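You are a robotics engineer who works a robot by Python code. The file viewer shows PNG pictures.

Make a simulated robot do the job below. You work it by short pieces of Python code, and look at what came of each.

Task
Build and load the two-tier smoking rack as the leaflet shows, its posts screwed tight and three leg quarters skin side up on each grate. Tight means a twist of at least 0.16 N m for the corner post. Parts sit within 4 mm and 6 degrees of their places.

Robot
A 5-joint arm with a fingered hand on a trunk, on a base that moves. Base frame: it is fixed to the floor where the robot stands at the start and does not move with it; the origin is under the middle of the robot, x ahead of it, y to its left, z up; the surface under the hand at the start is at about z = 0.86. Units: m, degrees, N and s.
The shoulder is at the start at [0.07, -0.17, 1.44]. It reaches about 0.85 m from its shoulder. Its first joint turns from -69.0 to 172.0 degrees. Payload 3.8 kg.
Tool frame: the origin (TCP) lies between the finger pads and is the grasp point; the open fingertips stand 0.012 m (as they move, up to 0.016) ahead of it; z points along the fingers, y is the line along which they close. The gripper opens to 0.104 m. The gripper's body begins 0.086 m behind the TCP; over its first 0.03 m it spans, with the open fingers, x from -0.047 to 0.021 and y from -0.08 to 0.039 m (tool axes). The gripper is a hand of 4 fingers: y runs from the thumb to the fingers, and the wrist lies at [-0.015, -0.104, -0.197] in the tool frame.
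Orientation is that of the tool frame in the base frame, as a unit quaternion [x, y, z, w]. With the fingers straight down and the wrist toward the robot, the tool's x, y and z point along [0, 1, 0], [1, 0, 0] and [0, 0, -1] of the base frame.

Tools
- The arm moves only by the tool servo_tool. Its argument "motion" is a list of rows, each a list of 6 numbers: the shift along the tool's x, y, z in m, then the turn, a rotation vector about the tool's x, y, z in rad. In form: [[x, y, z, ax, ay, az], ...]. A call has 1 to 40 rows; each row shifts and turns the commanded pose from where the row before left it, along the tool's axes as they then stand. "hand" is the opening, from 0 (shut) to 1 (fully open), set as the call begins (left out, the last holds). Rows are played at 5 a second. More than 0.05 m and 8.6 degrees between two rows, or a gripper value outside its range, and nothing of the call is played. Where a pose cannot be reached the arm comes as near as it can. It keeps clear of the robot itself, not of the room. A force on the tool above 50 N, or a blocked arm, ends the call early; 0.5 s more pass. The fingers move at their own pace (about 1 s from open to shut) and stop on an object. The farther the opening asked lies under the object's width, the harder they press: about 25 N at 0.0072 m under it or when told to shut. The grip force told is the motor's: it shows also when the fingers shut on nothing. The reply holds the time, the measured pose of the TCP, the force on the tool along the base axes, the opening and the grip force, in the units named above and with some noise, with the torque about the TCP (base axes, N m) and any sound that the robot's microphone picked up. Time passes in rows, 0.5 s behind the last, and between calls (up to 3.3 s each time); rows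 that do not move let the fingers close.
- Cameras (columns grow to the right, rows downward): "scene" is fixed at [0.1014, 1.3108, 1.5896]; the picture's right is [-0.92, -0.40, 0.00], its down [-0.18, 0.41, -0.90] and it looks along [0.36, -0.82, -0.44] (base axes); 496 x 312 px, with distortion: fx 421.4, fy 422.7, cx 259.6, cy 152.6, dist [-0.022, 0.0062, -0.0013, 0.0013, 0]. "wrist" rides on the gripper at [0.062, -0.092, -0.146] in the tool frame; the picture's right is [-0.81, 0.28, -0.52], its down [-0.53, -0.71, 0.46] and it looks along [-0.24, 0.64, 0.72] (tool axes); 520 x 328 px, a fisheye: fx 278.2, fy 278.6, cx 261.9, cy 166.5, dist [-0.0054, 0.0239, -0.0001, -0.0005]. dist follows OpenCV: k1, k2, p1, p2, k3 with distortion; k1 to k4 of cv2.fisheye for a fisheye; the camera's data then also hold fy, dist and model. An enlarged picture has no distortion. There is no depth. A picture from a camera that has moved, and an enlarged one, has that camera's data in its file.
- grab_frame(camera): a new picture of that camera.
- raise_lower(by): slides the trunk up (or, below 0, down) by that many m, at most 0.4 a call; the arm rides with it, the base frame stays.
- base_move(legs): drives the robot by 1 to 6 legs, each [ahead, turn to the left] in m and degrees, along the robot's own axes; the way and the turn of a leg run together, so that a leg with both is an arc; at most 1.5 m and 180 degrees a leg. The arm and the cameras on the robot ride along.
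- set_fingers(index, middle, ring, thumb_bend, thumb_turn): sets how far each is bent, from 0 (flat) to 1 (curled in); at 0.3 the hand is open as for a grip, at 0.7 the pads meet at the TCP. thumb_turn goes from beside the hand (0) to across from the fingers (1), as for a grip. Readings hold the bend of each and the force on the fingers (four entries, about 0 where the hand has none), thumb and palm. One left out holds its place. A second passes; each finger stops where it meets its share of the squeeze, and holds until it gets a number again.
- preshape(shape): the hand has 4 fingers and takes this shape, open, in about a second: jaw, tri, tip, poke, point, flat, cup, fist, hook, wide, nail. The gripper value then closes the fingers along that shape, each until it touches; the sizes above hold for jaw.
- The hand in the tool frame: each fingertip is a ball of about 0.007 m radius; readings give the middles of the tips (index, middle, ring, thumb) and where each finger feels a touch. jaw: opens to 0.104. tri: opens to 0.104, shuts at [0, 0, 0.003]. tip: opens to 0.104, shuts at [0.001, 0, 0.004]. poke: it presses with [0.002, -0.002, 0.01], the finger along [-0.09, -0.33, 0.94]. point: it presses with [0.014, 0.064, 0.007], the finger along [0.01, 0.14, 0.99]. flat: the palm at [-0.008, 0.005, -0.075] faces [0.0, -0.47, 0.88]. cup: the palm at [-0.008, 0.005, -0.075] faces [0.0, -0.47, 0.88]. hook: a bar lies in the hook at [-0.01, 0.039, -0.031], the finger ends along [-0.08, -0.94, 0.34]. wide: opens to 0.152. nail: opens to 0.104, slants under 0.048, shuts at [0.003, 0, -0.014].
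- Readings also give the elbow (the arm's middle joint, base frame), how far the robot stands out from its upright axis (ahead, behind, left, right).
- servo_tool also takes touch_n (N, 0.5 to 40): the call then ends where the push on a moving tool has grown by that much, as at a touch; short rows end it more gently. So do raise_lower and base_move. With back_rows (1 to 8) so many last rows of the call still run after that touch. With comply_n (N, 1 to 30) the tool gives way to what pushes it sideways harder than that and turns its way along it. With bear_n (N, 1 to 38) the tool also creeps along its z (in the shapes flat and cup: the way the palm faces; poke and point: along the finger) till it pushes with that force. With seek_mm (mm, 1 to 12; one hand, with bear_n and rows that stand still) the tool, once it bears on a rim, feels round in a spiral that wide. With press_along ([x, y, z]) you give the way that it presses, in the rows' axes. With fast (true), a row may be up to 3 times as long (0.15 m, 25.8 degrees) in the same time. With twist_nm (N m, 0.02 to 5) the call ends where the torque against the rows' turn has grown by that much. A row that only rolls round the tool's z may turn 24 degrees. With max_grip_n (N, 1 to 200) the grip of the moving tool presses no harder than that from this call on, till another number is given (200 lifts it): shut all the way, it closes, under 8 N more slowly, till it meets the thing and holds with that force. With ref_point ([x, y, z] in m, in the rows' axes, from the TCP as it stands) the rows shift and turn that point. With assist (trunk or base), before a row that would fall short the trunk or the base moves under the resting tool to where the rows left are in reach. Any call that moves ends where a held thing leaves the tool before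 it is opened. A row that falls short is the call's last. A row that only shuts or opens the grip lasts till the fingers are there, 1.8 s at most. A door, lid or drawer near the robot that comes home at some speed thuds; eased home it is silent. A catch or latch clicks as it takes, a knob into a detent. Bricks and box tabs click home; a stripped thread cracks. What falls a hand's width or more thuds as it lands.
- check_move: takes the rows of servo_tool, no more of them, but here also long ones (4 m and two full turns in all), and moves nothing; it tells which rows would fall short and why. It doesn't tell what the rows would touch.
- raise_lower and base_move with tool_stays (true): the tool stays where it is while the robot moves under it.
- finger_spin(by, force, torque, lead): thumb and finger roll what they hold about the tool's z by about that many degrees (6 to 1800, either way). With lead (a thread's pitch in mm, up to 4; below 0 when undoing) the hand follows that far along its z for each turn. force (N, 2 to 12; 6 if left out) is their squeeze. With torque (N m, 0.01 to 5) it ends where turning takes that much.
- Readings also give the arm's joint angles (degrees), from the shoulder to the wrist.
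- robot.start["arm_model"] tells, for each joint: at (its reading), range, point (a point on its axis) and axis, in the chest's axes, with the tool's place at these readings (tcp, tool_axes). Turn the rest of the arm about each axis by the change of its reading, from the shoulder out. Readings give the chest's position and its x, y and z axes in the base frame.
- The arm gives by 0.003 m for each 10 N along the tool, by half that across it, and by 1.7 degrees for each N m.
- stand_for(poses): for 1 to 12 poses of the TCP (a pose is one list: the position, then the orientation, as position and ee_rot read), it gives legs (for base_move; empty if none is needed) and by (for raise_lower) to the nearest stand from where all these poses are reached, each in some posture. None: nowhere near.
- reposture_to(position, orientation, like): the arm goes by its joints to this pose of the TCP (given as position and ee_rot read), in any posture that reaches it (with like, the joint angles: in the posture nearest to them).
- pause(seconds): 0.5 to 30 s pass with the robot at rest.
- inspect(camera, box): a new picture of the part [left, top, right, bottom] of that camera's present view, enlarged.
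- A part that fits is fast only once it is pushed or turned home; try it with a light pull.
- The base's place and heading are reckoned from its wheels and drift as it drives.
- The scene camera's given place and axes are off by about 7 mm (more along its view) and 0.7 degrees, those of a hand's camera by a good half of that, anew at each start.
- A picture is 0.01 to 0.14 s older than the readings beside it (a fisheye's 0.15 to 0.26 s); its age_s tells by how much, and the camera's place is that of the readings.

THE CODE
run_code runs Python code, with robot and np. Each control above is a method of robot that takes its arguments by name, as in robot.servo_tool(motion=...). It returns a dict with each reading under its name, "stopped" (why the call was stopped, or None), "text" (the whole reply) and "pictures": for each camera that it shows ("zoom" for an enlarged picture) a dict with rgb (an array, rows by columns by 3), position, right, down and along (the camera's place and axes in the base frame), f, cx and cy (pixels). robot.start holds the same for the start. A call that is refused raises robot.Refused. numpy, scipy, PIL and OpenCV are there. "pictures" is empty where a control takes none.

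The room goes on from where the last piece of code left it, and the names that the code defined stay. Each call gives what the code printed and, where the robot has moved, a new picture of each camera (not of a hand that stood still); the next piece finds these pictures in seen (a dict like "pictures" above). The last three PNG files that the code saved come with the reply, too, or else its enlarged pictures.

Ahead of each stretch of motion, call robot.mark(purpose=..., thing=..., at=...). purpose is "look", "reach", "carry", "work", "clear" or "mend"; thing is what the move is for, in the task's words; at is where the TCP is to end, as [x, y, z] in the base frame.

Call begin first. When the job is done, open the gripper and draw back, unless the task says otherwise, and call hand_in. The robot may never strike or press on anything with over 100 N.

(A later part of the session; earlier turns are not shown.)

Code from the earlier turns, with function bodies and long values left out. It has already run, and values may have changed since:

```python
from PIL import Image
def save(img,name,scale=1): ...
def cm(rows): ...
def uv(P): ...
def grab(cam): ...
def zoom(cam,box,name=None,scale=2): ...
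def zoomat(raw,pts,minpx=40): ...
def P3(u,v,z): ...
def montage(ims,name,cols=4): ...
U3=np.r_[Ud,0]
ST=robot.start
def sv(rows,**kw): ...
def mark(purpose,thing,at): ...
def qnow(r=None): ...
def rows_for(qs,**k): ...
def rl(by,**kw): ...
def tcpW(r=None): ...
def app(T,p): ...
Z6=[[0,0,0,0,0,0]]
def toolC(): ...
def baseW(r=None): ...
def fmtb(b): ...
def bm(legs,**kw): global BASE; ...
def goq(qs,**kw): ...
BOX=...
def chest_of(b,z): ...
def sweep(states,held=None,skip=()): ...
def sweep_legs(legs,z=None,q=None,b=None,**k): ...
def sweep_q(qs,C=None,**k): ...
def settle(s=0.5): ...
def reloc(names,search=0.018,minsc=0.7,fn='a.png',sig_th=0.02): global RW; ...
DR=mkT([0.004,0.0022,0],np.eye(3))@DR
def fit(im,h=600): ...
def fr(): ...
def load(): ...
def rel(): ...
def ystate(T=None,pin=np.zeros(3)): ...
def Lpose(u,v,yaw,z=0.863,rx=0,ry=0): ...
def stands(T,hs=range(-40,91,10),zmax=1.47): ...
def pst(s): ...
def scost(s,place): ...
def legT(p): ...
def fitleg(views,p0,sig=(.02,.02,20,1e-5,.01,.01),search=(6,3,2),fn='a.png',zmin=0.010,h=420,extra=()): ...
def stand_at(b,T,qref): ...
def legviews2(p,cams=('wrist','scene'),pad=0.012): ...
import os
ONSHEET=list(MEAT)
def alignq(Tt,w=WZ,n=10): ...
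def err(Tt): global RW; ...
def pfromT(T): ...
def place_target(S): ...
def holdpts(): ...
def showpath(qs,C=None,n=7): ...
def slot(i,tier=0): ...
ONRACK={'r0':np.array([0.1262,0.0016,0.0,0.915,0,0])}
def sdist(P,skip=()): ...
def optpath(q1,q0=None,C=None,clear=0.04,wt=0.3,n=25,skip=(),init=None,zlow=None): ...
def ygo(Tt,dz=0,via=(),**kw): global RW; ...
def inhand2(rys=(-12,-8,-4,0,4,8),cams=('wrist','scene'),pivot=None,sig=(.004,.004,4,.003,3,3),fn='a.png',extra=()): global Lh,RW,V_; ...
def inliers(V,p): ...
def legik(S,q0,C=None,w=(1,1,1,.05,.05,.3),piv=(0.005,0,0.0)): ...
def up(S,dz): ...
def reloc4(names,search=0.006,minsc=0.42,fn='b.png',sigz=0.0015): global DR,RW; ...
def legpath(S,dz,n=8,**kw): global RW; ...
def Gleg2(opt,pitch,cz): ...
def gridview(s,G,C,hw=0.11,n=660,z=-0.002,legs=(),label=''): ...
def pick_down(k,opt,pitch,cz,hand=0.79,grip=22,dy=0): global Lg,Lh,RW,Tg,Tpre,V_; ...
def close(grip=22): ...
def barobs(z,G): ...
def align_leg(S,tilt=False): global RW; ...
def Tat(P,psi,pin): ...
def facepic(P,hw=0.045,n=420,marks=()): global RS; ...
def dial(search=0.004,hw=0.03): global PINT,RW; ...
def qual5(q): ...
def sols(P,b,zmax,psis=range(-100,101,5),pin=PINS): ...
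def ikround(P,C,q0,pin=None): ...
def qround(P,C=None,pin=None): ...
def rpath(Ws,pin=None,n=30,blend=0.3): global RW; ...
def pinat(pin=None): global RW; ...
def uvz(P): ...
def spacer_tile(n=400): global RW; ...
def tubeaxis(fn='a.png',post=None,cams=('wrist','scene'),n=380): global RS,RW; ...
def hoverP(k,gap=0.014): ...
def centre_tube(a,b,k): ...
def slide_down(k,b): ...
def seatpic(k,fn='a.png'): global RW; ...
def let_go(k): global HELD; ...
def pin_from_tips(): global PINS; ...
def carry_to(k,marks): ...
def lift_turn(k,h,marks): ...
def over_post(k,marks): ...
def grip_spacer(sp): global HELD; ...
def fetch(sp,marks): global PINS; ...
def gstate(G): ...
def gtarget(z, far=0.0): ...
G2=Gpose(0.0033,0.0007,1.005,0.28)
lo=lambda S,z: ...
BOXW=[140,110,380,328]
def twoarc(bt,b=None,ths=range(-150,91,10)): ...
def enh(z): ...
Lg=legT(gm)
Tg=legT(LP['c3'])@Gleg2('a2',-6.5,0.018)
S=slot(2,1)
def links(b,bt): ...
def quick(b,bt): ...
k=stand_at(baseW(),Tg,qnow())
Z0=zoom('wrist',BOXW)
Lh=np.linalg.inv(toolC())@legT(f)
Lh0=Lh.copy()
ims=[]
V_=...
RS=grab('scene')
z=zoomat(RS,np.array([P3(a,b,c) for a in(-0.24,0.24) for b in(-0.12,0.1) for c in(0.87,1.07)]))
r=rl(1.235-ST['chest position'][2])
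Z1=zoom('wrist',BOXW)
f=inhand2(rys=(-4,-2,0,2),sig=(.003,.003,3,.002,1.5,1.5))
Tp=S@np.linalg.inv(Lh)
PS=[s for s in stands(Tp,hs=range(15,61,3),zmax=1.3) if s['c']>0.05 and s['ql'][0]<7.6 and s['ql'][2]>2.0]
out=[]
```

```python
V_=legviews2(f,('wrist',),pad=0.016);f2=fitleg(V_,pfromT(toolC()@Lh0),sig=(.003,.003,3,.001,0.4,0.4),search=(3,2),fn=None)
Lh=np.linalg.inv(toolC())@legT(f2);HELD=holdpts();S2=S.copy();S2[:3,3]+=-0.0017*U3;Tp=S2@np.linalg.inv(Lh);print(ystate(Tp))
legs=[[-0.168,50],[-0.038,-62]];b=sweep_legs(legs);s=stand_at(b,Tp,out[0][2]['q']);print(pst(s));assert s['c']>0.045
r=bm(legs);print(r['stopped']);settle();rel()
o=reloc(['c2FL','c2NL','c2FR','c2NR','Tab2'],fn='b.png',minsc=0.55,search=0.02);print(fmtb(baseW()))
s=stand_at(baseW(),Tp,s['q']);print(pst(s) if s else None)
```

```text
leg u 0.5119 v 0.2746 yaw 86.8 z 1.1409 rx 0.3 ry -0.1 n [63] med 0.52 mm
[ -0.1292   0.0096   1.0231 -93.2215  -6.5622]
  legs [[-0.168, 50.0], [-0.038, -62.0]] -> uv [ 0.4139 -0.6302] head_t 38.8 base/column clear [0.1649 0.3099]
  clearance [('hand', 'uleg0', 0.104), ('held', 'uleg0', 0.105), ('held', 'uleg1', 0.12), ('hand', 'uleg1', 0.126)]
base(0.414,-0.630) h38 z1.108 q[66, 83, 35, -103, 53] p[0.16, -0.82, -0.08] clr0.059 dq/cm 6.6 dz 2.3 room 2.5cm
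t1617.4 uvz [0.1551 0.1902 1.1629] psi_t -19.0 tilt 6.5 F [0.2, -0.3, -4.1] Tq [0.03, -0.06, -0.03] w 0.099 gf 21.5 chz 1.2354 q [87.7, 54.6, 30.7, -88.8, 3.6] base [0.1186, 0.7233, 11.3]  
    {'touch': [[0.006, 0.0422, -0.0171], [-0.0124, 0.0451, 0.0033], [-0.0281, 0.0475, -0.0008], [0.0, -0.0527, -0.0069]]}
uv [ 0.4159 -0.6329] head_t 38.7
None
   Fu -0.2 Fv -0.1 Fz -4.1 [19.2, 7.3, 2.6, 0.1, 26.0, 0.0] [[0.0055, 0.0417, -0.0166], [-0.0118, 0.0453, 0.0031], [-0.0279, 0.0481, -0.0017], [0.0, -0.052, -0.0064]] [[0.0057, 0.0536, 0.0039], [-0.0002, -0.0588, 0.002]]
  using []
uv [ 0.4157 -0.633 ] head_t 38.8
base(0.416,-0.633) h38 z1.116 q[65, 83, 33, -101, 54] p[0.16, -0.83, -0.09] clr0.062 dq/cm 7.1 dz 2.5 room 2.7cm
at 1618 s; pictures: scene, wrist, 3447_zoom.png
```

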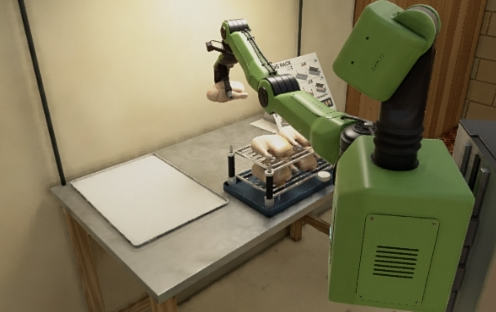

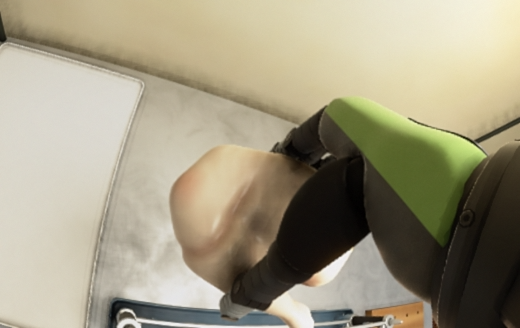

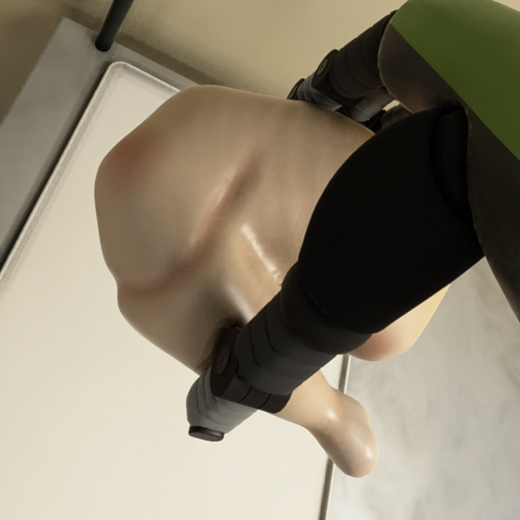

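```python
qs=optpath(s['q'],wt=1.0);showpath(qs,n=6);c=sweep_q(qs);rows=rows_for(qs);print(len(rows),cm(rows));assert c>0.04
r=sv(rows);print(r['stopped'],np.round(qnow()-s['q'],1));settle();rel()
o=reloc(['c2FR','th2','Tab2','c2NR','thL'],fn='b.png',minsc=0.55,search=0.02);print(fmtb(baseW()))
im=gridview(zoom('wrist',[60,60,330,328]),G2,(-0.14,0.03),hw=0.14,n=600);im.save('c.png')
```

```text
[  0.155   0.19    1.161 -18.936  -6.445] tilt 6 [ 88.  55.  31. -89.   4.]
    [  0.089   0.185   1.17  -30.801  -0.362] tilt 0 [ 82.  60.  37. -87.  12.]
    [  0.025   0.155   1.161 -44.738  -0.095] tilt 0 [ 76.  66.  40. -89.  22.]
    [ -0.035   0.117   1.157 -59.241  -0.184] tilt 0 [ 70.  72.  40. -92.  33.]
    [ -0.09    0.071   1.153 -74.643  -0.11 ] tilt 0 [ 65.  78.  39. -95.  43.]
    [ -0.129   0.009   1.142 -93.228  -6.586] tilt 7 [  65.   83.   33. -101.   54.]
  clearance [('held', 'uleg1', 0.066), ('hand', 'uleg1', 0.076), ('held', 'uleg0', 0.089), ('hand', 'uleg0', 0.089)]
14 every row is in reach
fingertips at the last pose, as now bent (base frame): [[0.412, -0.11, 1.132], [0.4, -0.097, 1.132], [0.384, -0.091, 1.135], [0.464, -0.011, 1.147]]
t1621.8 uvz [-0.1303  0.0089  1.1424] psi_t -93.2 tilt 6.5 F [-0.4, -0.1, -3.7] Tq [-0.02, -0.03, 0.0] w 0.0991 gf 21.9 chz 1.2359 q [65.4, 82.9, 33.2, -101.1, 53.7] base [0.1186, 0.7233, 11.3]  
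    {'touch': [[0.0064, 0.0422, -0.0173], [-0.0117, 0.0455, 0.0041], [-0.028, 0.0489, -0.0006], [-0.0001, -0.0515, -0.0078]], "joints allow a turn about the tool's z of": [0.0, 0.0]}
None [-0.1  0.1 -0.  -0.  -0.2]
   Fu 0.1 Fv 0.1 Fz -4.2 [16.9, 7.9, 3.1, 0.1, 25.7, 0.0] [[0.0055, 0.0414, -0.0174], [-0.0119, 0.045, 0.0035], [-0.0278, 0.0479, -0.0018], [-0.0002, -0.0519, -0.0071]] [[0.0057, 0.0536, 0.0039], [-0.0012, -0.0587, 0.0014]]
  using ['c2FR', 'th2']
reloc shift mm [-1.3 -2.3] deg -0.38 res mm [-0.7 -0.5  0.7  0.5]
uv [ 0.4171 -0.6284] head_t 38.4
at 1622 s; pictures: scene, wrist, b.png, c.png
```

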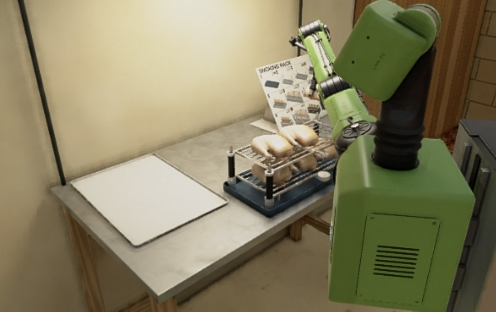

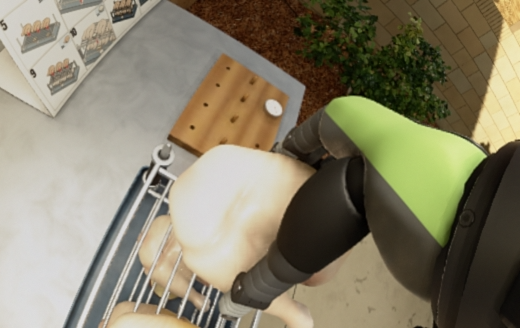

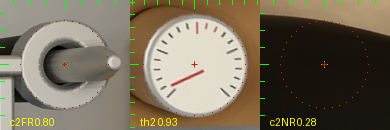

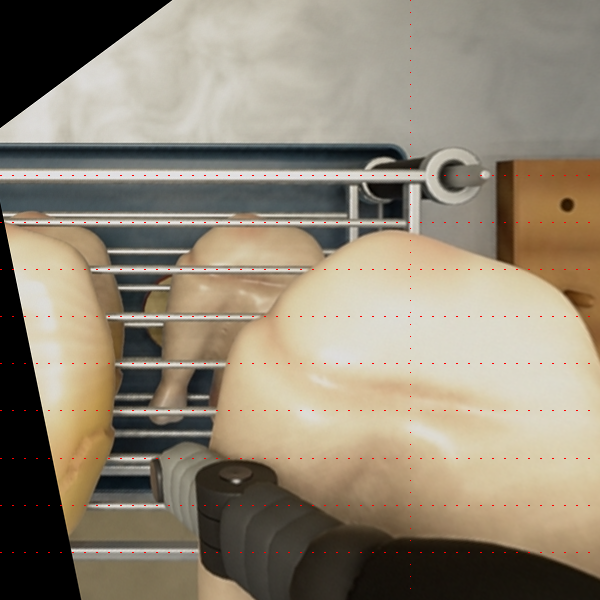

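```python
o=reloc4(['c2FR','th2'],bars=(G2,[(-0.11,-0.07)]))
p=pfromT(toolC()@Lh);V_=legviews2(p,('wrist',),pad=0.016);g=fitleg(V_,p,sig=(.003,.003,3,.0015,0.5,0.5),search=(3,2),fn=None);Lh=np.linalg.inv(toolC())@legT(g)
Tt=align_leg(S2);qs=alignq(Tt);c=sweep_q(qs);r=goq(qs);e=err(Tt)
sweep([(chest_of(baseW(),ST['chest position'][2]+e[2]+dz),qnow()) for dz in(0,0.02,0.05)],skip=('rack','uleg1','leg2','leg1'))
r=rl(e[2]+0.05);settle();rel()
for i in range(2): o=reloc4(['c2FR','th2'],bars=(G2,[(-0.11,-0.07)]))
p=pfromT(toolC()@Lh);V_=legviews2(p,('wrist',),pad=0.016);g=fitleg(V_,p,sig=(.003,.003,3,.0015,0.5,0.5),search=(3,2),fn='a.png',h=480);print(np.round(pfromT(S2),4))
Z1=zoom('wrist',BOXW);montage([fit(Z0['rgb']),fit(Z1['rgb'])],'c.png')
```

```text
reloc4 ['c2FR', 'th2'] uvz mm [ 0.7 -0.1  0.5] deg 0.11 res [0.6 0.6] bars [2, 0] rms 0.66 DRz 0.0007
  leg u -0.1241 v 0.0011 yaw 0.2 z 1.1230 rx -0.2 ry 0.0 n [31] med 0.35 mm
  shift mm [1.4 0.3] dz 0.0018 q [  65.5   82.9   33.6 -101.5   53.5]
  clearance [('held', 'uleg1', 0.07), ('hand', 'uleg1', 0.078), ('hand', 'PNR', 0.101), ('hand', 'PFR', 0.107)]
t1623.1 uvz [-0.1307  0.0103  1.1442] psi_t -93.4 tilt 6.4 F [0.5, -0.2, -5.2] Tq [-0.02, -0.02, -0.02] w 0.099 gf 22.1 chz 1.2355 q [65.4, 82.9, 33.7, -101.6, 53.7] base [0.1186, 0.7233, 11.3]  
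    {'touch': [[0.0073, 0.0422, -0.0169], [-0.0121, 0.0444, 0.0043], [-0.0282, 0.0479, -0.0014], [-0.0005, -0.0516, -0.0069]], "joints allow a turn about the tool's z of": [0.0, 0.0]}
  to go uvz mm [   1.9    1.  -121.6] rot(u,v,z) [ 0.1 -0.   0.1]
  clearance [('hand', 'SNR', 0.035), ('hand', 'PNR', 0.039), ('held', 'PNR', 0.047), ('held', 'SNR', 0.047)]
t1624.5 uvz [-0.1311  0.0115  1.0741] psi_t -93.4 tilt 6.4 F [0.7, -0.1, -3.7] Tq [-0.03, -0.06, 0.05] w 0.0991 gf 22.0 chz 1.1642 q [65.4, 82.9, 33.8, -101.6, 53.7] base [0.1186, 0.7233, 11.3]  
    {'touch': [[0.0062, 0.043, -0.0168], [-0.0123, 0.0462, 0.0041], [-0.0293, 0.0496, 0.0003], [-0.0006, -0.0514, -0.0073]]}
   Fu 0.1 Fv 0.2 Fz -4.1 [14.0, 8.9, 2.7, 0.0, 23.9, 0.1] [[0.0057, 0.0429, -0.0174], [-0.0122, 0.0458, 0.004], [-0.0292, 0.0493, -0.0004], [0.0001, -0.0509, -0.007]] [[0.0055, 0.0528, 0.0054], [0.0, -0.0592, 0.0024]]
  reloc4 ['c2FR', 'th2'] uvz mm [ 1.2 -0.4  1.6] deg 0.01 res [0.9 0.9] bars [1, 0] rms 0.78 DRz 0.0023
  reloc4 ['c2FR', 'th2'] uvz mm [-0. -0. -0.] deg 0.00 res [0.9 0.9] bars [1, 0] rms 0.78 DRz 0.0023
  leg u -0.1220 v 0.0016 yaw -0.8 z 1.0551 rx 0.0 ry 0.0 n [32] med 0.38 mm
[-0.1228  0.0014  0.45    1.003   0.      0.    ]
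at 1625 s; pictures: scene, wrist, b.png, a.png, c.png
```

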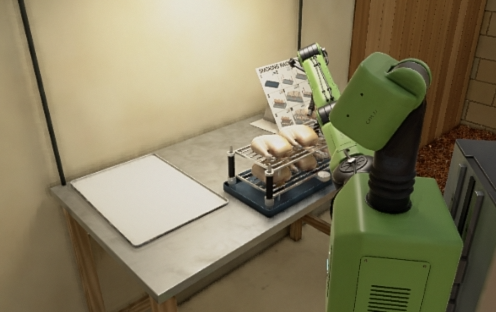

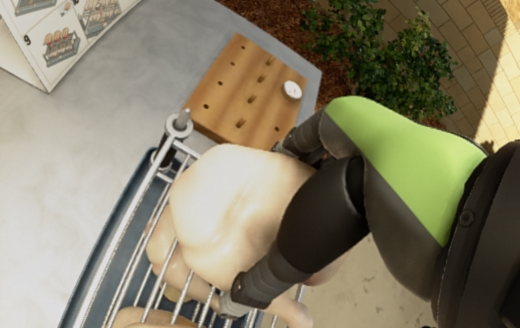

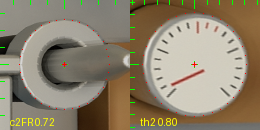

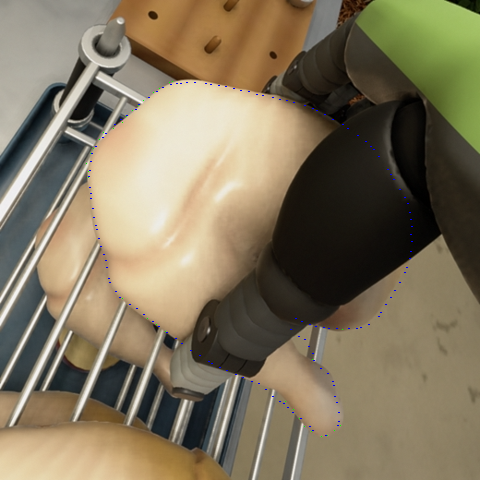

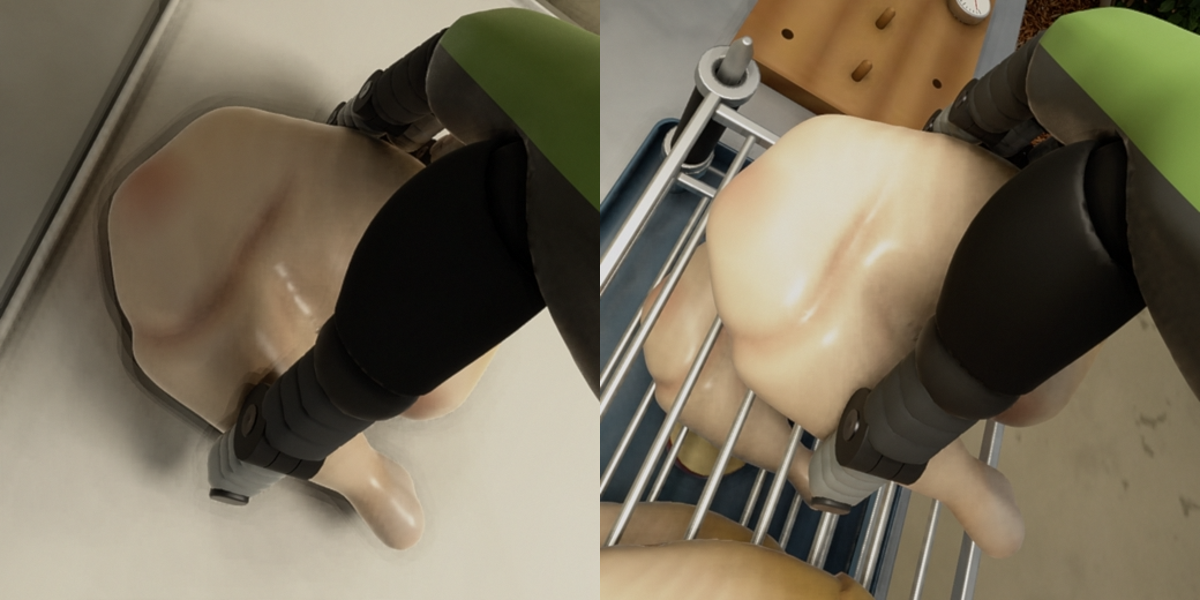

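```python
Lh=np.linalg.inv(toolC())@legT(0.5*(g+p))
r=rl(1.0115-g[3],touch_n=5);print(r['stopped']);settle();rel()
for i in range(2): o=reloc4(['c2FR','th2'],bars=(G2,[(-0.11,-0.07)]))
p=pfromT(toolC()@Lh);V_=legviews2(p,('wrist',),pad=0.016);g=fitleg(V_,p,sig=(.003,.003,3,.0015,0.5,0.5),search=(3,2),fn='a.png',h=480);print(np.round(p,4),np.round(pfromT(S2),4))
im=gridview(zoom('wrist',[60,60,330,328]),G2,(-0.14,0.05),hw=0.10,n=600);im.save('c.png')
```

```text
t1628.3 uvz [-0.13    0.0094  1.0317] psi_t -93.5 tilt 6.4 F [0.5, -0.7, -5.3] Tq [0.01, -0.02, -0.05] w 0.0988 gf 22.3 chz 1.1214 q [65.4, 82.8, 33.6, -101.4, 53.8] base [0.1186, 0.7233, 11.3]  
    {'touch': [[0.0059, 0.0424, -0.0163], [-0.012, 0.0444, 0.0038], [-0.0278, 0.0481, -0.0008], [-0.0002, -0.0517, -0.0063]]}
None
   Fu 0.2 Fv -0.4 Fz -4.1 [16.9, 8.1, 2.2, 0.0, 24.9, 0.0] [[0.0063, 0.0418, -0.0164], [-0.0122, 0.0444, 0.0036], [-0.0282, 0.0477, -0.0005], [-0.0008, -0.0525, -0.0058]] [[0.0058, 0.0537, 0.0038], [-0.0008, -0.0592, 0.0018]]
  reloc4 ['c2FR', 'th2'] uvz mm [ 1.5  1.4 -1.6] deg -0.08 res [0.2 0.4] bars [0, 0] rms 0.00 DRz 0.0007
  reloc4 ['c2FR', 'th2'] uvz mm [0. 0. 0.] deg -0.00 res [0.2 0.4] bars [0, 0] rms 0.00 DRz 0.0007
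  leg u -0.1224 v 0.0021 yaw -0.7 z 1.0113 rx -0.1 ry -0.1 n [44] med 0.62 mm
[-0.122   0.0022 -0.3692  1.0112 -0.1707 -0.0471] [-0.1228  0.0014  0.45    1.003   0.      0.    ]
at 1629 s; pictures: scene, wrist, b.png, a.png, c.png
```

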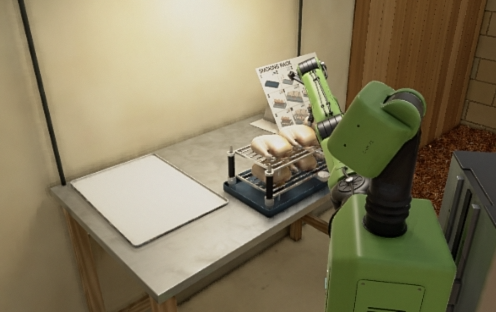

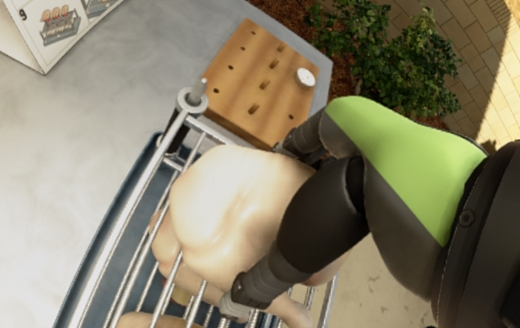

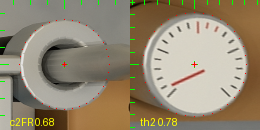

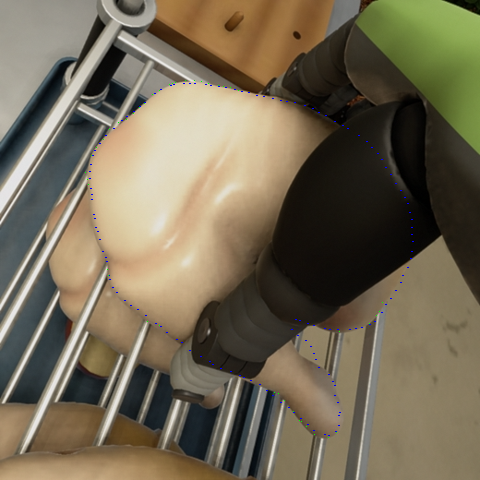

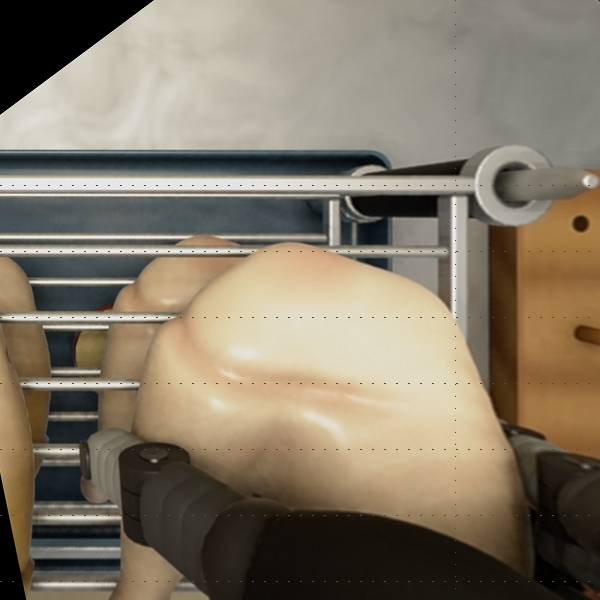

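```python
Lh=np.linalg.inv(toolC())@legT(0.5*(g+p))
S3=Lpose(-0.1229,0.0019,1.2,z=1.003);Tt=align_leg(S3);qs=alignq(Tt);r=goq(qs);settle()
for i in range(2): o=reloc4(['c2FR','th2'])
p=pfromT(toolC()@Lh);print(np.round(p,4))
r=rl(1.0025-p[3],touch_n=7);print(r['stopped']);settle();load();rel()
for i in range(2): o=reloc4(['c2FR','th2'])
p=pfromT(toolC()@Lh);V_=legviews2(p,('wrist',),pad=0.016);g=fitleg(V_,p,sig=(.003,.003,3,.0015,0.5,0.5),search=(3,2),fn='a.png',h=480);print(np.round(p,4))
```

```text
shift mm [-0.4 -0.1] dz 0.0047 q [  66.1   83.    34.2 -101.3   51.8]
t1629.4 uvz [-0.1292  0.0111  1.0339] psi_t -91.9 tilt 6.5 F [0.3, 0.0, -4.1] Tq [-0.01, -0.02, 0.02] w 0.0988 gf 21.8 chz 1.1214 q [66.1, 83.0, 34.0, -101.3, 51.9] base [0.1186, 0.7233, 11.3]  
    {'touch': [[0.0064, 0.0423, -0.0154], [-0.0125, 0.0447, 0.0044], [-0.0285, 0.0479, -0.0012], [-0.0002, -0.0521, -0.0059]], "joints allow a turn about the tool's z of": [0.0, 0.0]}
  reloc4 ['c2FR', 'th2'] uvz mm [-1.5 -1.7  1.1] deg -0.04 res [0.3 1. ] bars [0, 0] rms 0.00 DRz 0.0018
  reloc4 ['c2FR', 'th2'] uvz mm [ 0.  0. -0.] deg -0.01 res [0.3 1. ] bars [0, 0] rms 0.00 DRz 0.0018
[-0.1235  0.0016  1.133   1.0146 -0.121   0.1   ]
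t1631.3 uvz [-0.1311  0.0095  1.0261] psi_t -91.8 tilt 6.5 F [-0.3, -0.3, 0.2] Tq [0.0, -0.02, -0.03] w 0.0988 gf 21.8 chz 1.1096 q [66.2, 83.1, 34.1, -101.3, 51.7] base [0.1186, 0.7233, 11.3]  
    {'touch': [[0.0064, 0.0425, -0.016], [-0.0107, 0.0446, 0.0043], [-0.0283, 0.0476, -0.0006], [0.0002, -0.0523, -0.0073]]}
None
   Fz 0.32 Fu -0.87 Fv 0.62  load at u 184.9 v 291.4 mm  Tz 0.01 [17.5, 8.0, 2.1, 0.0, 25.2, 0.0]
   Fu -0.9 Fv 0.6 Fz 0.3 [17.5, 8.0, 2.1, 0.0, 25.2, 0.0] [[0.0065, 0.0427, -0.0175], [-0.0107, 0.0448, 0.0039], [-0.028, 0.0476, -0.002], [0.0002, -0.0518, -0.0064]] [[0.0058, 0.0537, 0.0038], [0.0004, -0.0592, 0.0017]]
  reloc4 ['c2FR', 'th2'] uvz mm [-0.1  2.3 -0.7] deg 0.04 res [0.2 0.7] bars [0, 0] rms 0.00 DRz 0.0011
  reloc4 ['c2FR', 'th2'] uvz mm [0. 0. 0.] deg -0.00 res [0.2 0.7] bars [0, 0] rms 0.00 DRz 0.0011
  leg u -0.1235 v 0.0013 yaw 1.1 z 1.0052 rx -0.0 ry 0.0 n [42] med 0.60 mm
[-0.1231  0.0009  1.2076  1.0051 -0.0528  0.0358]
at 1632 s; pictures: scene, wrist, b.png, a.png
```

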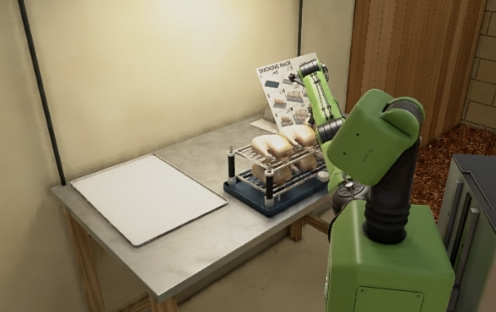

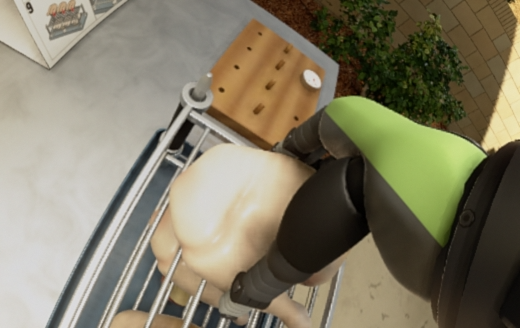

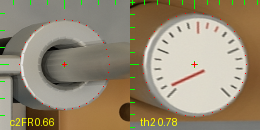

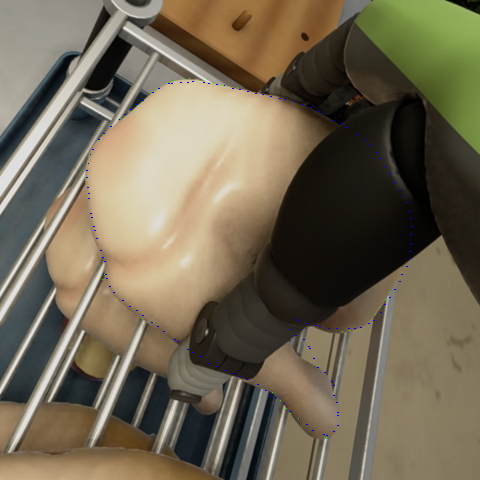

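```python
mark('clear','leg quarter',P3(-0.13,0.01,1.13))
r=sv(Z6*4,hand=0.755);rel()
r=rl(0.04,touch_n=4);print(r['stopped']);r=rl(0.07);settle();HELD=np.zeros((0,3))
for i in range(2): o=reloc4(['c2FR','th2'],bars=(G2,[(-0.09,-0.06)]))
V_=legviews2(g,('wrist',),pad=0.016)
for p in ([-0.1211,0.001,0.4,1.003,0,0],[-0.123,0.001,1,1.003,0,0]):
    g=fitleg(V_,np.array(p),sig=(.004,.004,4,.0005,1,1),search=(3,2),fn='a.png',h=480)
Vw2=V_
```

```text
t1634.7 uvz [-0.1312  0.0116  1.025 ] psi_t -91.8 tilt 6.7 F [-0.3, 0.1, -0.1] Tq [0.02, -0.04, -0.01] w 0.115 gf 0.0 chz 1.1095 q [66.1, 83.1, 34.1, -101.3, 51.7] base [0.1186, 0.7233, 11.3]  
    {'mean force': [0.07, -0.27, -0.47], "joints allow a turn about the tool's z of": [0.0, 0.0]}
   Fu -0.2 Fv 0.2 Fz -0.5 [0.1, 0.1, 0.1, 0.1, 0.1, 0.1] None [[0.0062, 0.0638, -0.0008], [-0.0001, -0.0646, -0.0014]]
t1637.7 uvz [-0.1308  0.0106  1.0635] psi_t -91.8 tilt 6.8 F [0.6, -0.3, -0.5] Tq [-0.02, -0.01, 0.03] w 0.115 gf 0.0 chz 1.1495 q [66.1, 83.1, 34.1, -101.3, 51.7] base [0.1186, 0.7233, 11.3]  
None
t1639.1 uvz [-0.1306  0.0124  1.1337] psi_t -91.8 tilt 6.8 F [-0.2, 0.2, -0.5] Tq [0.0, -0.04, 0.01] w 0.115 gf 0.0 chz 1.2201 q [66.1, 83.0, 33.9, -101.2, 51.8] base [0.1186, 0.7233, 11.3]  
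  reloc4 ['c2FR', 'th2'] uvz mm [ 0.4 -2.5 -0.2] deg 0.04 res [0.3 0.6] bars [1, 0] rms 0.01 DRz 0.0010
  reloc4 ['c2FR', 'th2'] uvz mm [-0. -0. -0.] deg -0.00 res [0.3 0.6] bars [1, 0] rms 0.00 DRz 0.0009
  leg u -0.1233 v 0.0019 yaw 0.3 z 1.0030 rx 0.0 ry -0.1 n [57] med 0.34 mm
  leg u -0.1233 v 0.0020 yaw 0.5 z 1.0030 rx 0.0 ry -0.2 n [57] med 0.28 mm
at 1640 s; pictures: scene, wrist, b.png, a.png
```

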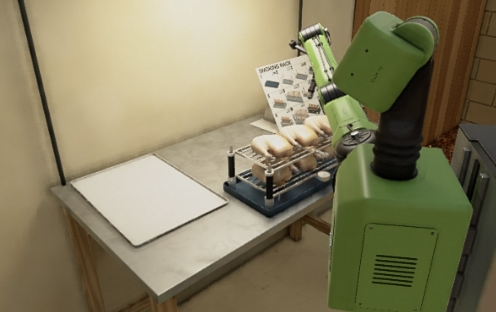

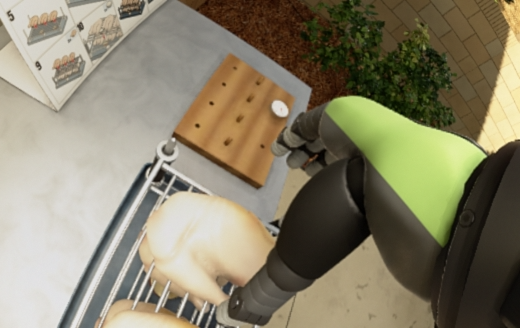

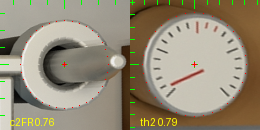

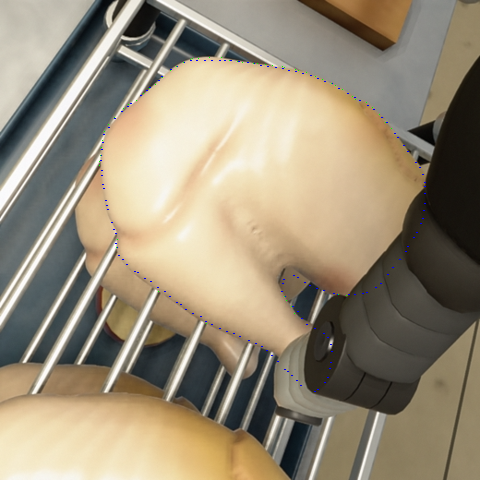

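```python
V_=legviews2(g,('wrist','scene'),pad=0.016);g2=fitleg(V_,g,sig=(.004,.004,4,.001,1,1),search=(3,2),fn='a.png',h=480)
print(np.round(pfromT(slot(2,1)),4))
im=gridview(zoom('wrist',[60,100,330,328]),G2,(-0.14,0.03),hw=0.10,n=700);im.save('c.png')
z=zoom('wrist',[0,0,130,115]);save(z['rgb'],'b.png',1.5)
```

```text
leg u -0.1234 v 0.0020 yaw 0.1 z 1.0029 rx -0.0 ry -0.4 n [59, 8] med 0.33 mm
[-0.1211  0.001   0.45    1.003   0.      0.    ]
at 1640 s; pictures: a.png, c.png, b.png
```

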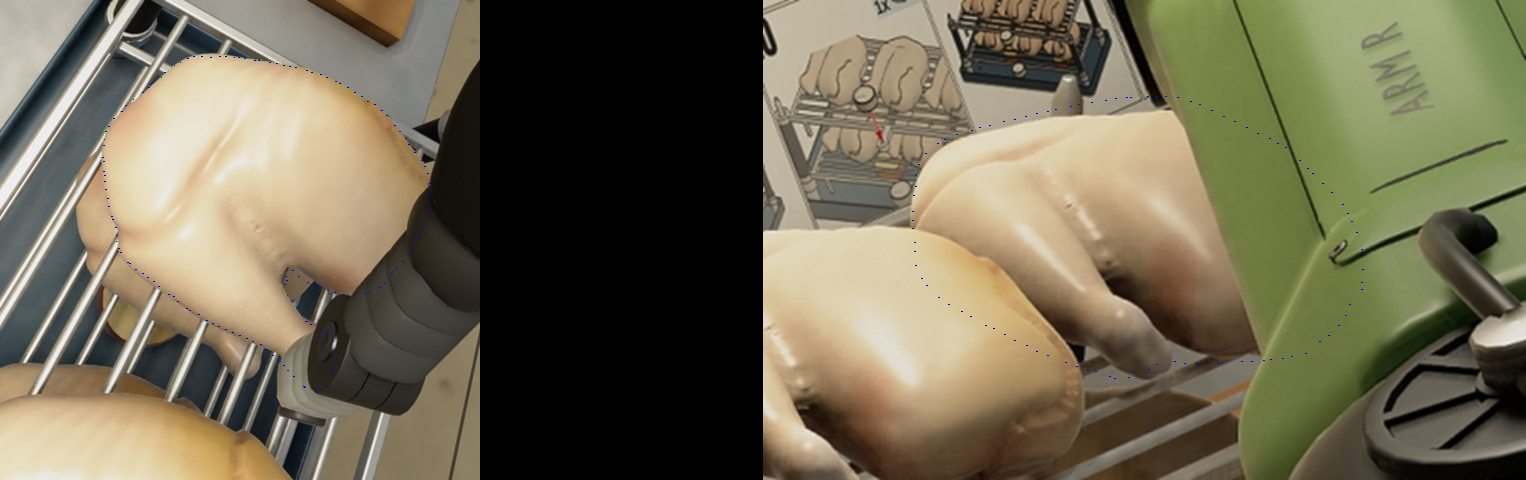

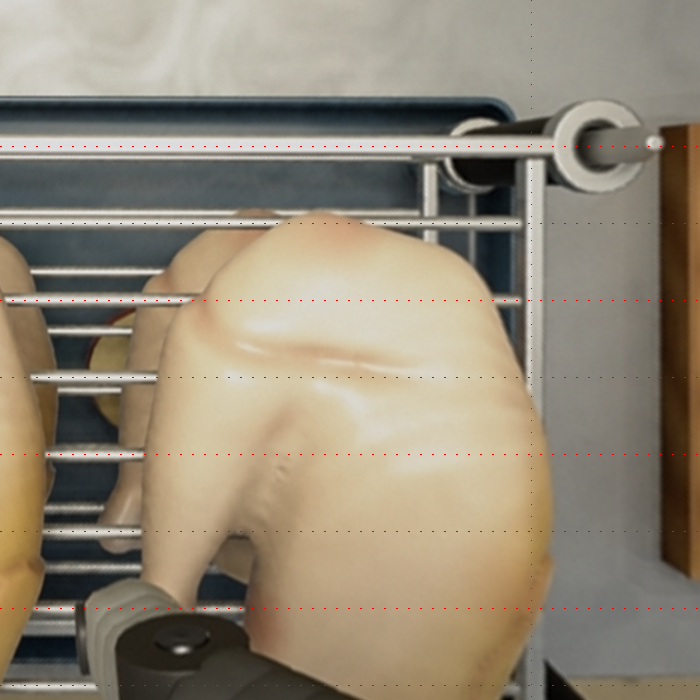

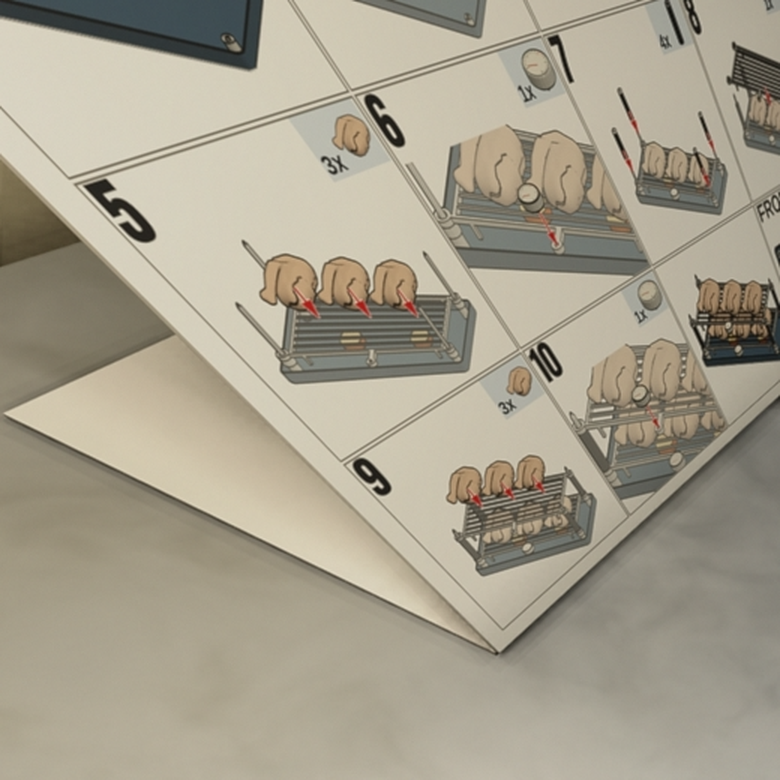

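```python
gm=np.array([-0.1234,0.0019,0.3,1.003,0,0]);mark('mend','leg quarter',P3(-0.131,0.011,1.023))
r=rl(-0.06);r=rl(1.0232-tcpW()[2,3],touch_n=3);print(r['stopped']);settle();rel()
for i in range(2): o=reloc4(['c2FR','th2'])
print(ystate(toolC()));Zb=zoom('wrist',BOXW)
V_=legviews2(gm,('wrist',),pad=0.016);g0=fitleg(V_,gm,sig=(.004,.004,4,.0005,0.5,0.5),search=(3,2),fn=None)
assert abs(toolC()[2,3]-1.0232)<0.003
close(22);load()
for i in range(2): o=reloc4(['c2FR','th2'])
V_=legviews2(gm,('wrist',),pad=0.016);g=fitleg(V_,g0,sig=(.004,.004,4,.001,1,1),search=(3,2),fn='a.png',h=480);Zc=zoom('wrist',BOXW)
montage([fit(Zb['rgb']),fit(Zc['rgb'])],'c.png')
```

```text
t1640.9 uvz [-0.1304  0.0079  1.0747] psi_t -91.8 tilt 6.7 F [0.0, -0.2, 0.1] Tq [0.01, 0.03, 0.02] w 0.115 gf 0.0 chz 1.1605 q [66.1, 83.1, 34.0, -101.2, 51.7] base [0.1186, 0.7233, 11.3]  
t1644.8 uvz [-0.1301  0.0084  1.0221] psi_t -91.8 tilt 6.8 F [-0.3, 0.2, 0.7] Tq [-0.04, 0.0, 0.0] w 0.115 gf 0.0 chz 1.1105 q [66.1, 83.1, 33.7, -101.0, 51.8] base [0.1186, 0.7233, 11.3]  
None
   Fu -0.2 Fv -0.0 Fz 0.2 [0.0, 0.1, 0.1, 0.0, 0.1, 0.1] None [[0.0062, 0.0638, -0.0008], [-0.0001, -0.0646, -0.0014]]
  reloc4 ['c2FR', 'th2'] uvz mm [1.8 0.3 0.8] deg -0.01 res [0.3 0.9] bars [0, 0] rms 0.00 DRz 0.0017
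  reloc4 ['c2FR', 'th2'] uvz mm [ 0.  0. -0.] deg -0.00 res [0.3 0.9] bars [0, 0] rms 0.00 DRz 0.0017
[ -0.1308   0.0096   1.0231 -91.6367  -6.6359]
  leg u -0.1239 v 0.0014 yaw 0.2 z 1.0030 rx 0.0 ry -0.0 n [35] med 0.59 mm
t1647.4 uvz [-0.1306  0.0087  1.0244] psi_t -91.6 tilt 6.9 F [-0.8, -4.2, 3.2] Tq [0.22, -0.07, 0.13] w 0.0932 gf 21.8 chz 1.1106 q [66.5, 83.2, 33.7, -101.0, 51.3] base [0.1186, 0.7233, 11.2]  
    {'mean force': [-0.05, -1.4, 1.62], 'touch': [[0.0065, 0.046, -0.0066], [-0.0148, 0.0602, 0.0111], [-0.0275, 0.0475, -0.001], [0.0009, -0.0509, -0.0064]], "joints allow a turn about the tool's z of": [0.0, 0.0]}
   Fu -1.3 Fv 0.6 Fz 1.6 [14.2, 7.2, 4.9, 0.0, 23.3, 0.1] [[0.0065, 0.046, -0.0066], [-0.0148, 0.0602, 0.0111], [-0.0275, 0.0475, -0.001], [0.0009, -0.0509, -0.0064]] [[0.0067, 0.0487, 0.0043], [0.0014, -0.0563, 0.0021]]
   bend [0.38, 0.31, 0.35, 0.34, 0.97] ff [14.2, 7.2, 4.9, 0.0, 23.3, 0.1] 
   tips [[0.0067, 0.0487, 0.0043], [-0.0115, 0.0582, 0.0049], [-0.0278, 0.0524, -0.0002], [0.0014, -0.0563, 0.0021]] 
   touch [[0.0065, 0.046, -0.0066], [-0.0148, 0.0602, 0.0111], [-0.0275, 0.0475, -0.001], [0.0009, -0.0509, -0.0064]]
   Fz 1.62 Fu -1.27 Fv 0.60  load at u 140.5 v -23.8 mm  Tz 0.13 [14.2, 7.2, 4.9, 0.0, 23.3, 0.1]
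  reloc4 ['c2FR', 'th2'] uvz mm [-1.6  2.6 -0.4] deg -0.08 res [0.3 0.7] bars [0, 0] rms 0.00 DRz 0.0013
  reloc4 ['c2FR', 'th2'] uvz mm [ 0.  0. -0.] deg -0.01 res [0.3 0.7] bars [0, 0] rms 0.00 DRz 0.0013
  leg u -0.1261 v 0.0006 yaw -0.2 z 1.0030 rx 0.1 ry -0.0 n [29] med 0.37 mm
at 1647 s; pictures: scene, wrist, b.png, a.png, c.png
```

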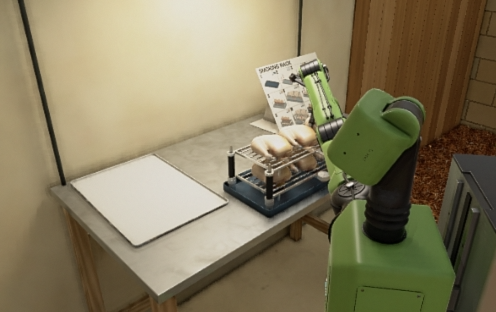

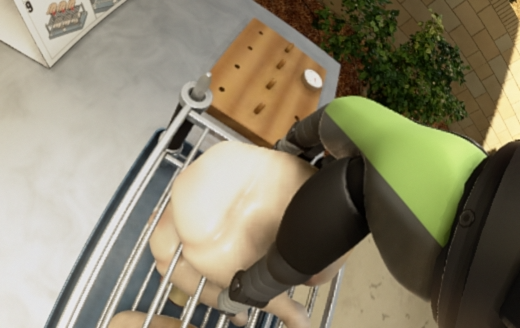

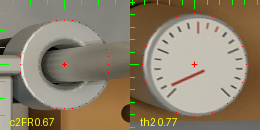

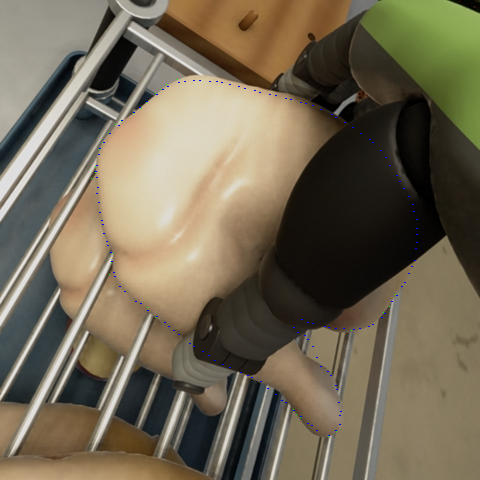

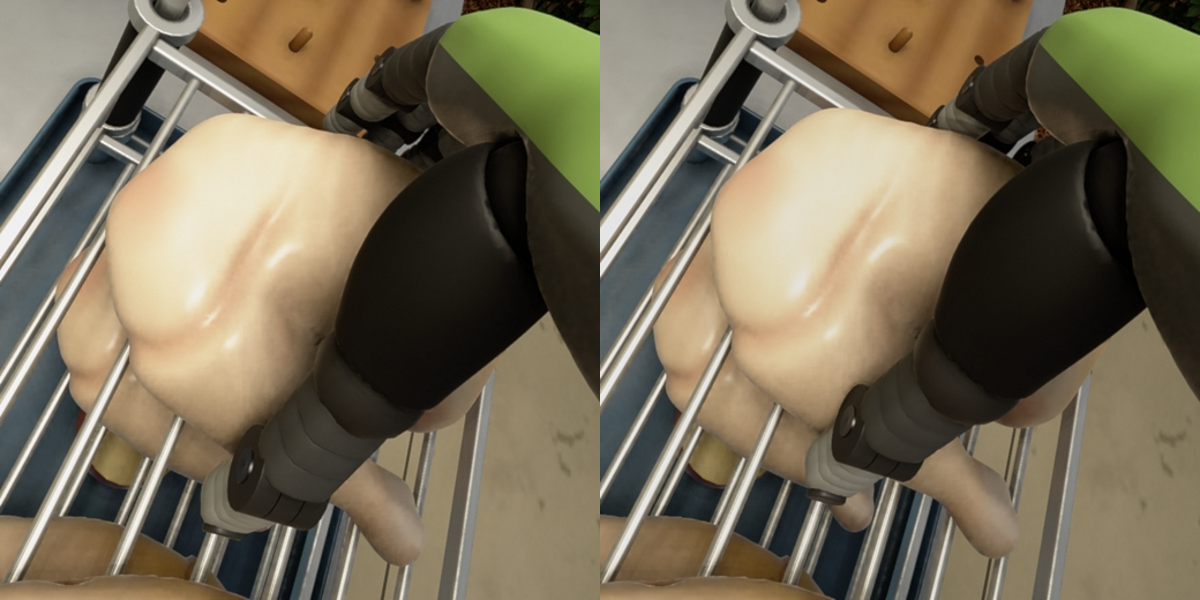

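```python
Lh=np.linalg.inv(toolC())@legT(g)
r=rl(0.009);settle(1.0);load();rel()
for i in range(2): o=reloc4(['c2FR','th2'])
p=pfromT(toolC()@Lh);V_=legviews2(p,('wrist',),pad=0.016);g=fitleg(V_,p,sig=(.003,.003,3,.0015,1,1),search=(4,3,2),fn='a.png',h=480);print(np.round(p,4))
Zd=zoom('wrist',BOXW);montage([fit(Zc['rgb']),fit(Zd['rgb'])],'c.png')
```

```text
t1648.3 uvz [-0.1301  0.0126  1.031 ] psi_t -91.7 tilt 6.7 F [-0.2, -0.6, -3.7] Tq [0.0, 0.0, -0.01] w 0.0896 gf 22.4 chz 1.1179 q [66.1, 83.0, 33.9, -101.1, 51.7] base [0.1187, 0.7233, 11.3]  
    {'touch': [[0.0059, 0.0457, -0.0062], [-0.0114, 0.0456, 0.0015], [-0.0283, 0.0485, -0.0004], [0.0006, -0.0507, -0.0048]]}
   Fz -4.10 Fu 0.06 Fv -0.04  load at u 2.1 v -12.0 mm  Tz -0.01 [15.1, 3.6, 6.0, 0.1, 23.9, 0.0]
   Fu 0.1 Fv -0.0 Fz -4.1 [15.1, 3.6, 6.0, 0.1, 23.9, 0.0] [[0.0056, 0.0456, -0.0072], [-0.0109, 0.0459, 0.0031], [-0.0282, 0.0488, -0.0007], [-0.0003, -0.0513, -0.0047]] [[0.0063, 0.0479, 0.0038], [-0.0004, -0.0567, 0.0023]]
  reloc4 ['c2FR', 'th2'] uvz mm [-0.1 -0.1  0.7] deg -0.02 res [0.3 1. ] bars [0, 0] rms 0.00 DRz 0.0019
  reloc4 ['c2FR', 'th2'] uvz mm [ 0.  0. -0.] deg -0.00 res [0.3 1. ] bars [0, 0] rms 0.00 DRz 0.0019
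  leg u -0.1265 v 0.0019 yaw -0.3 z 1.0109 rx 0.1 ry -0.3 n [32] med 0.57 mm
[-0.1257  0.002  -0.299   1.0109  0.0199 -0.2406]
at 1649 s; pictures: scene, wrist, b.png, a.png, c.png
```

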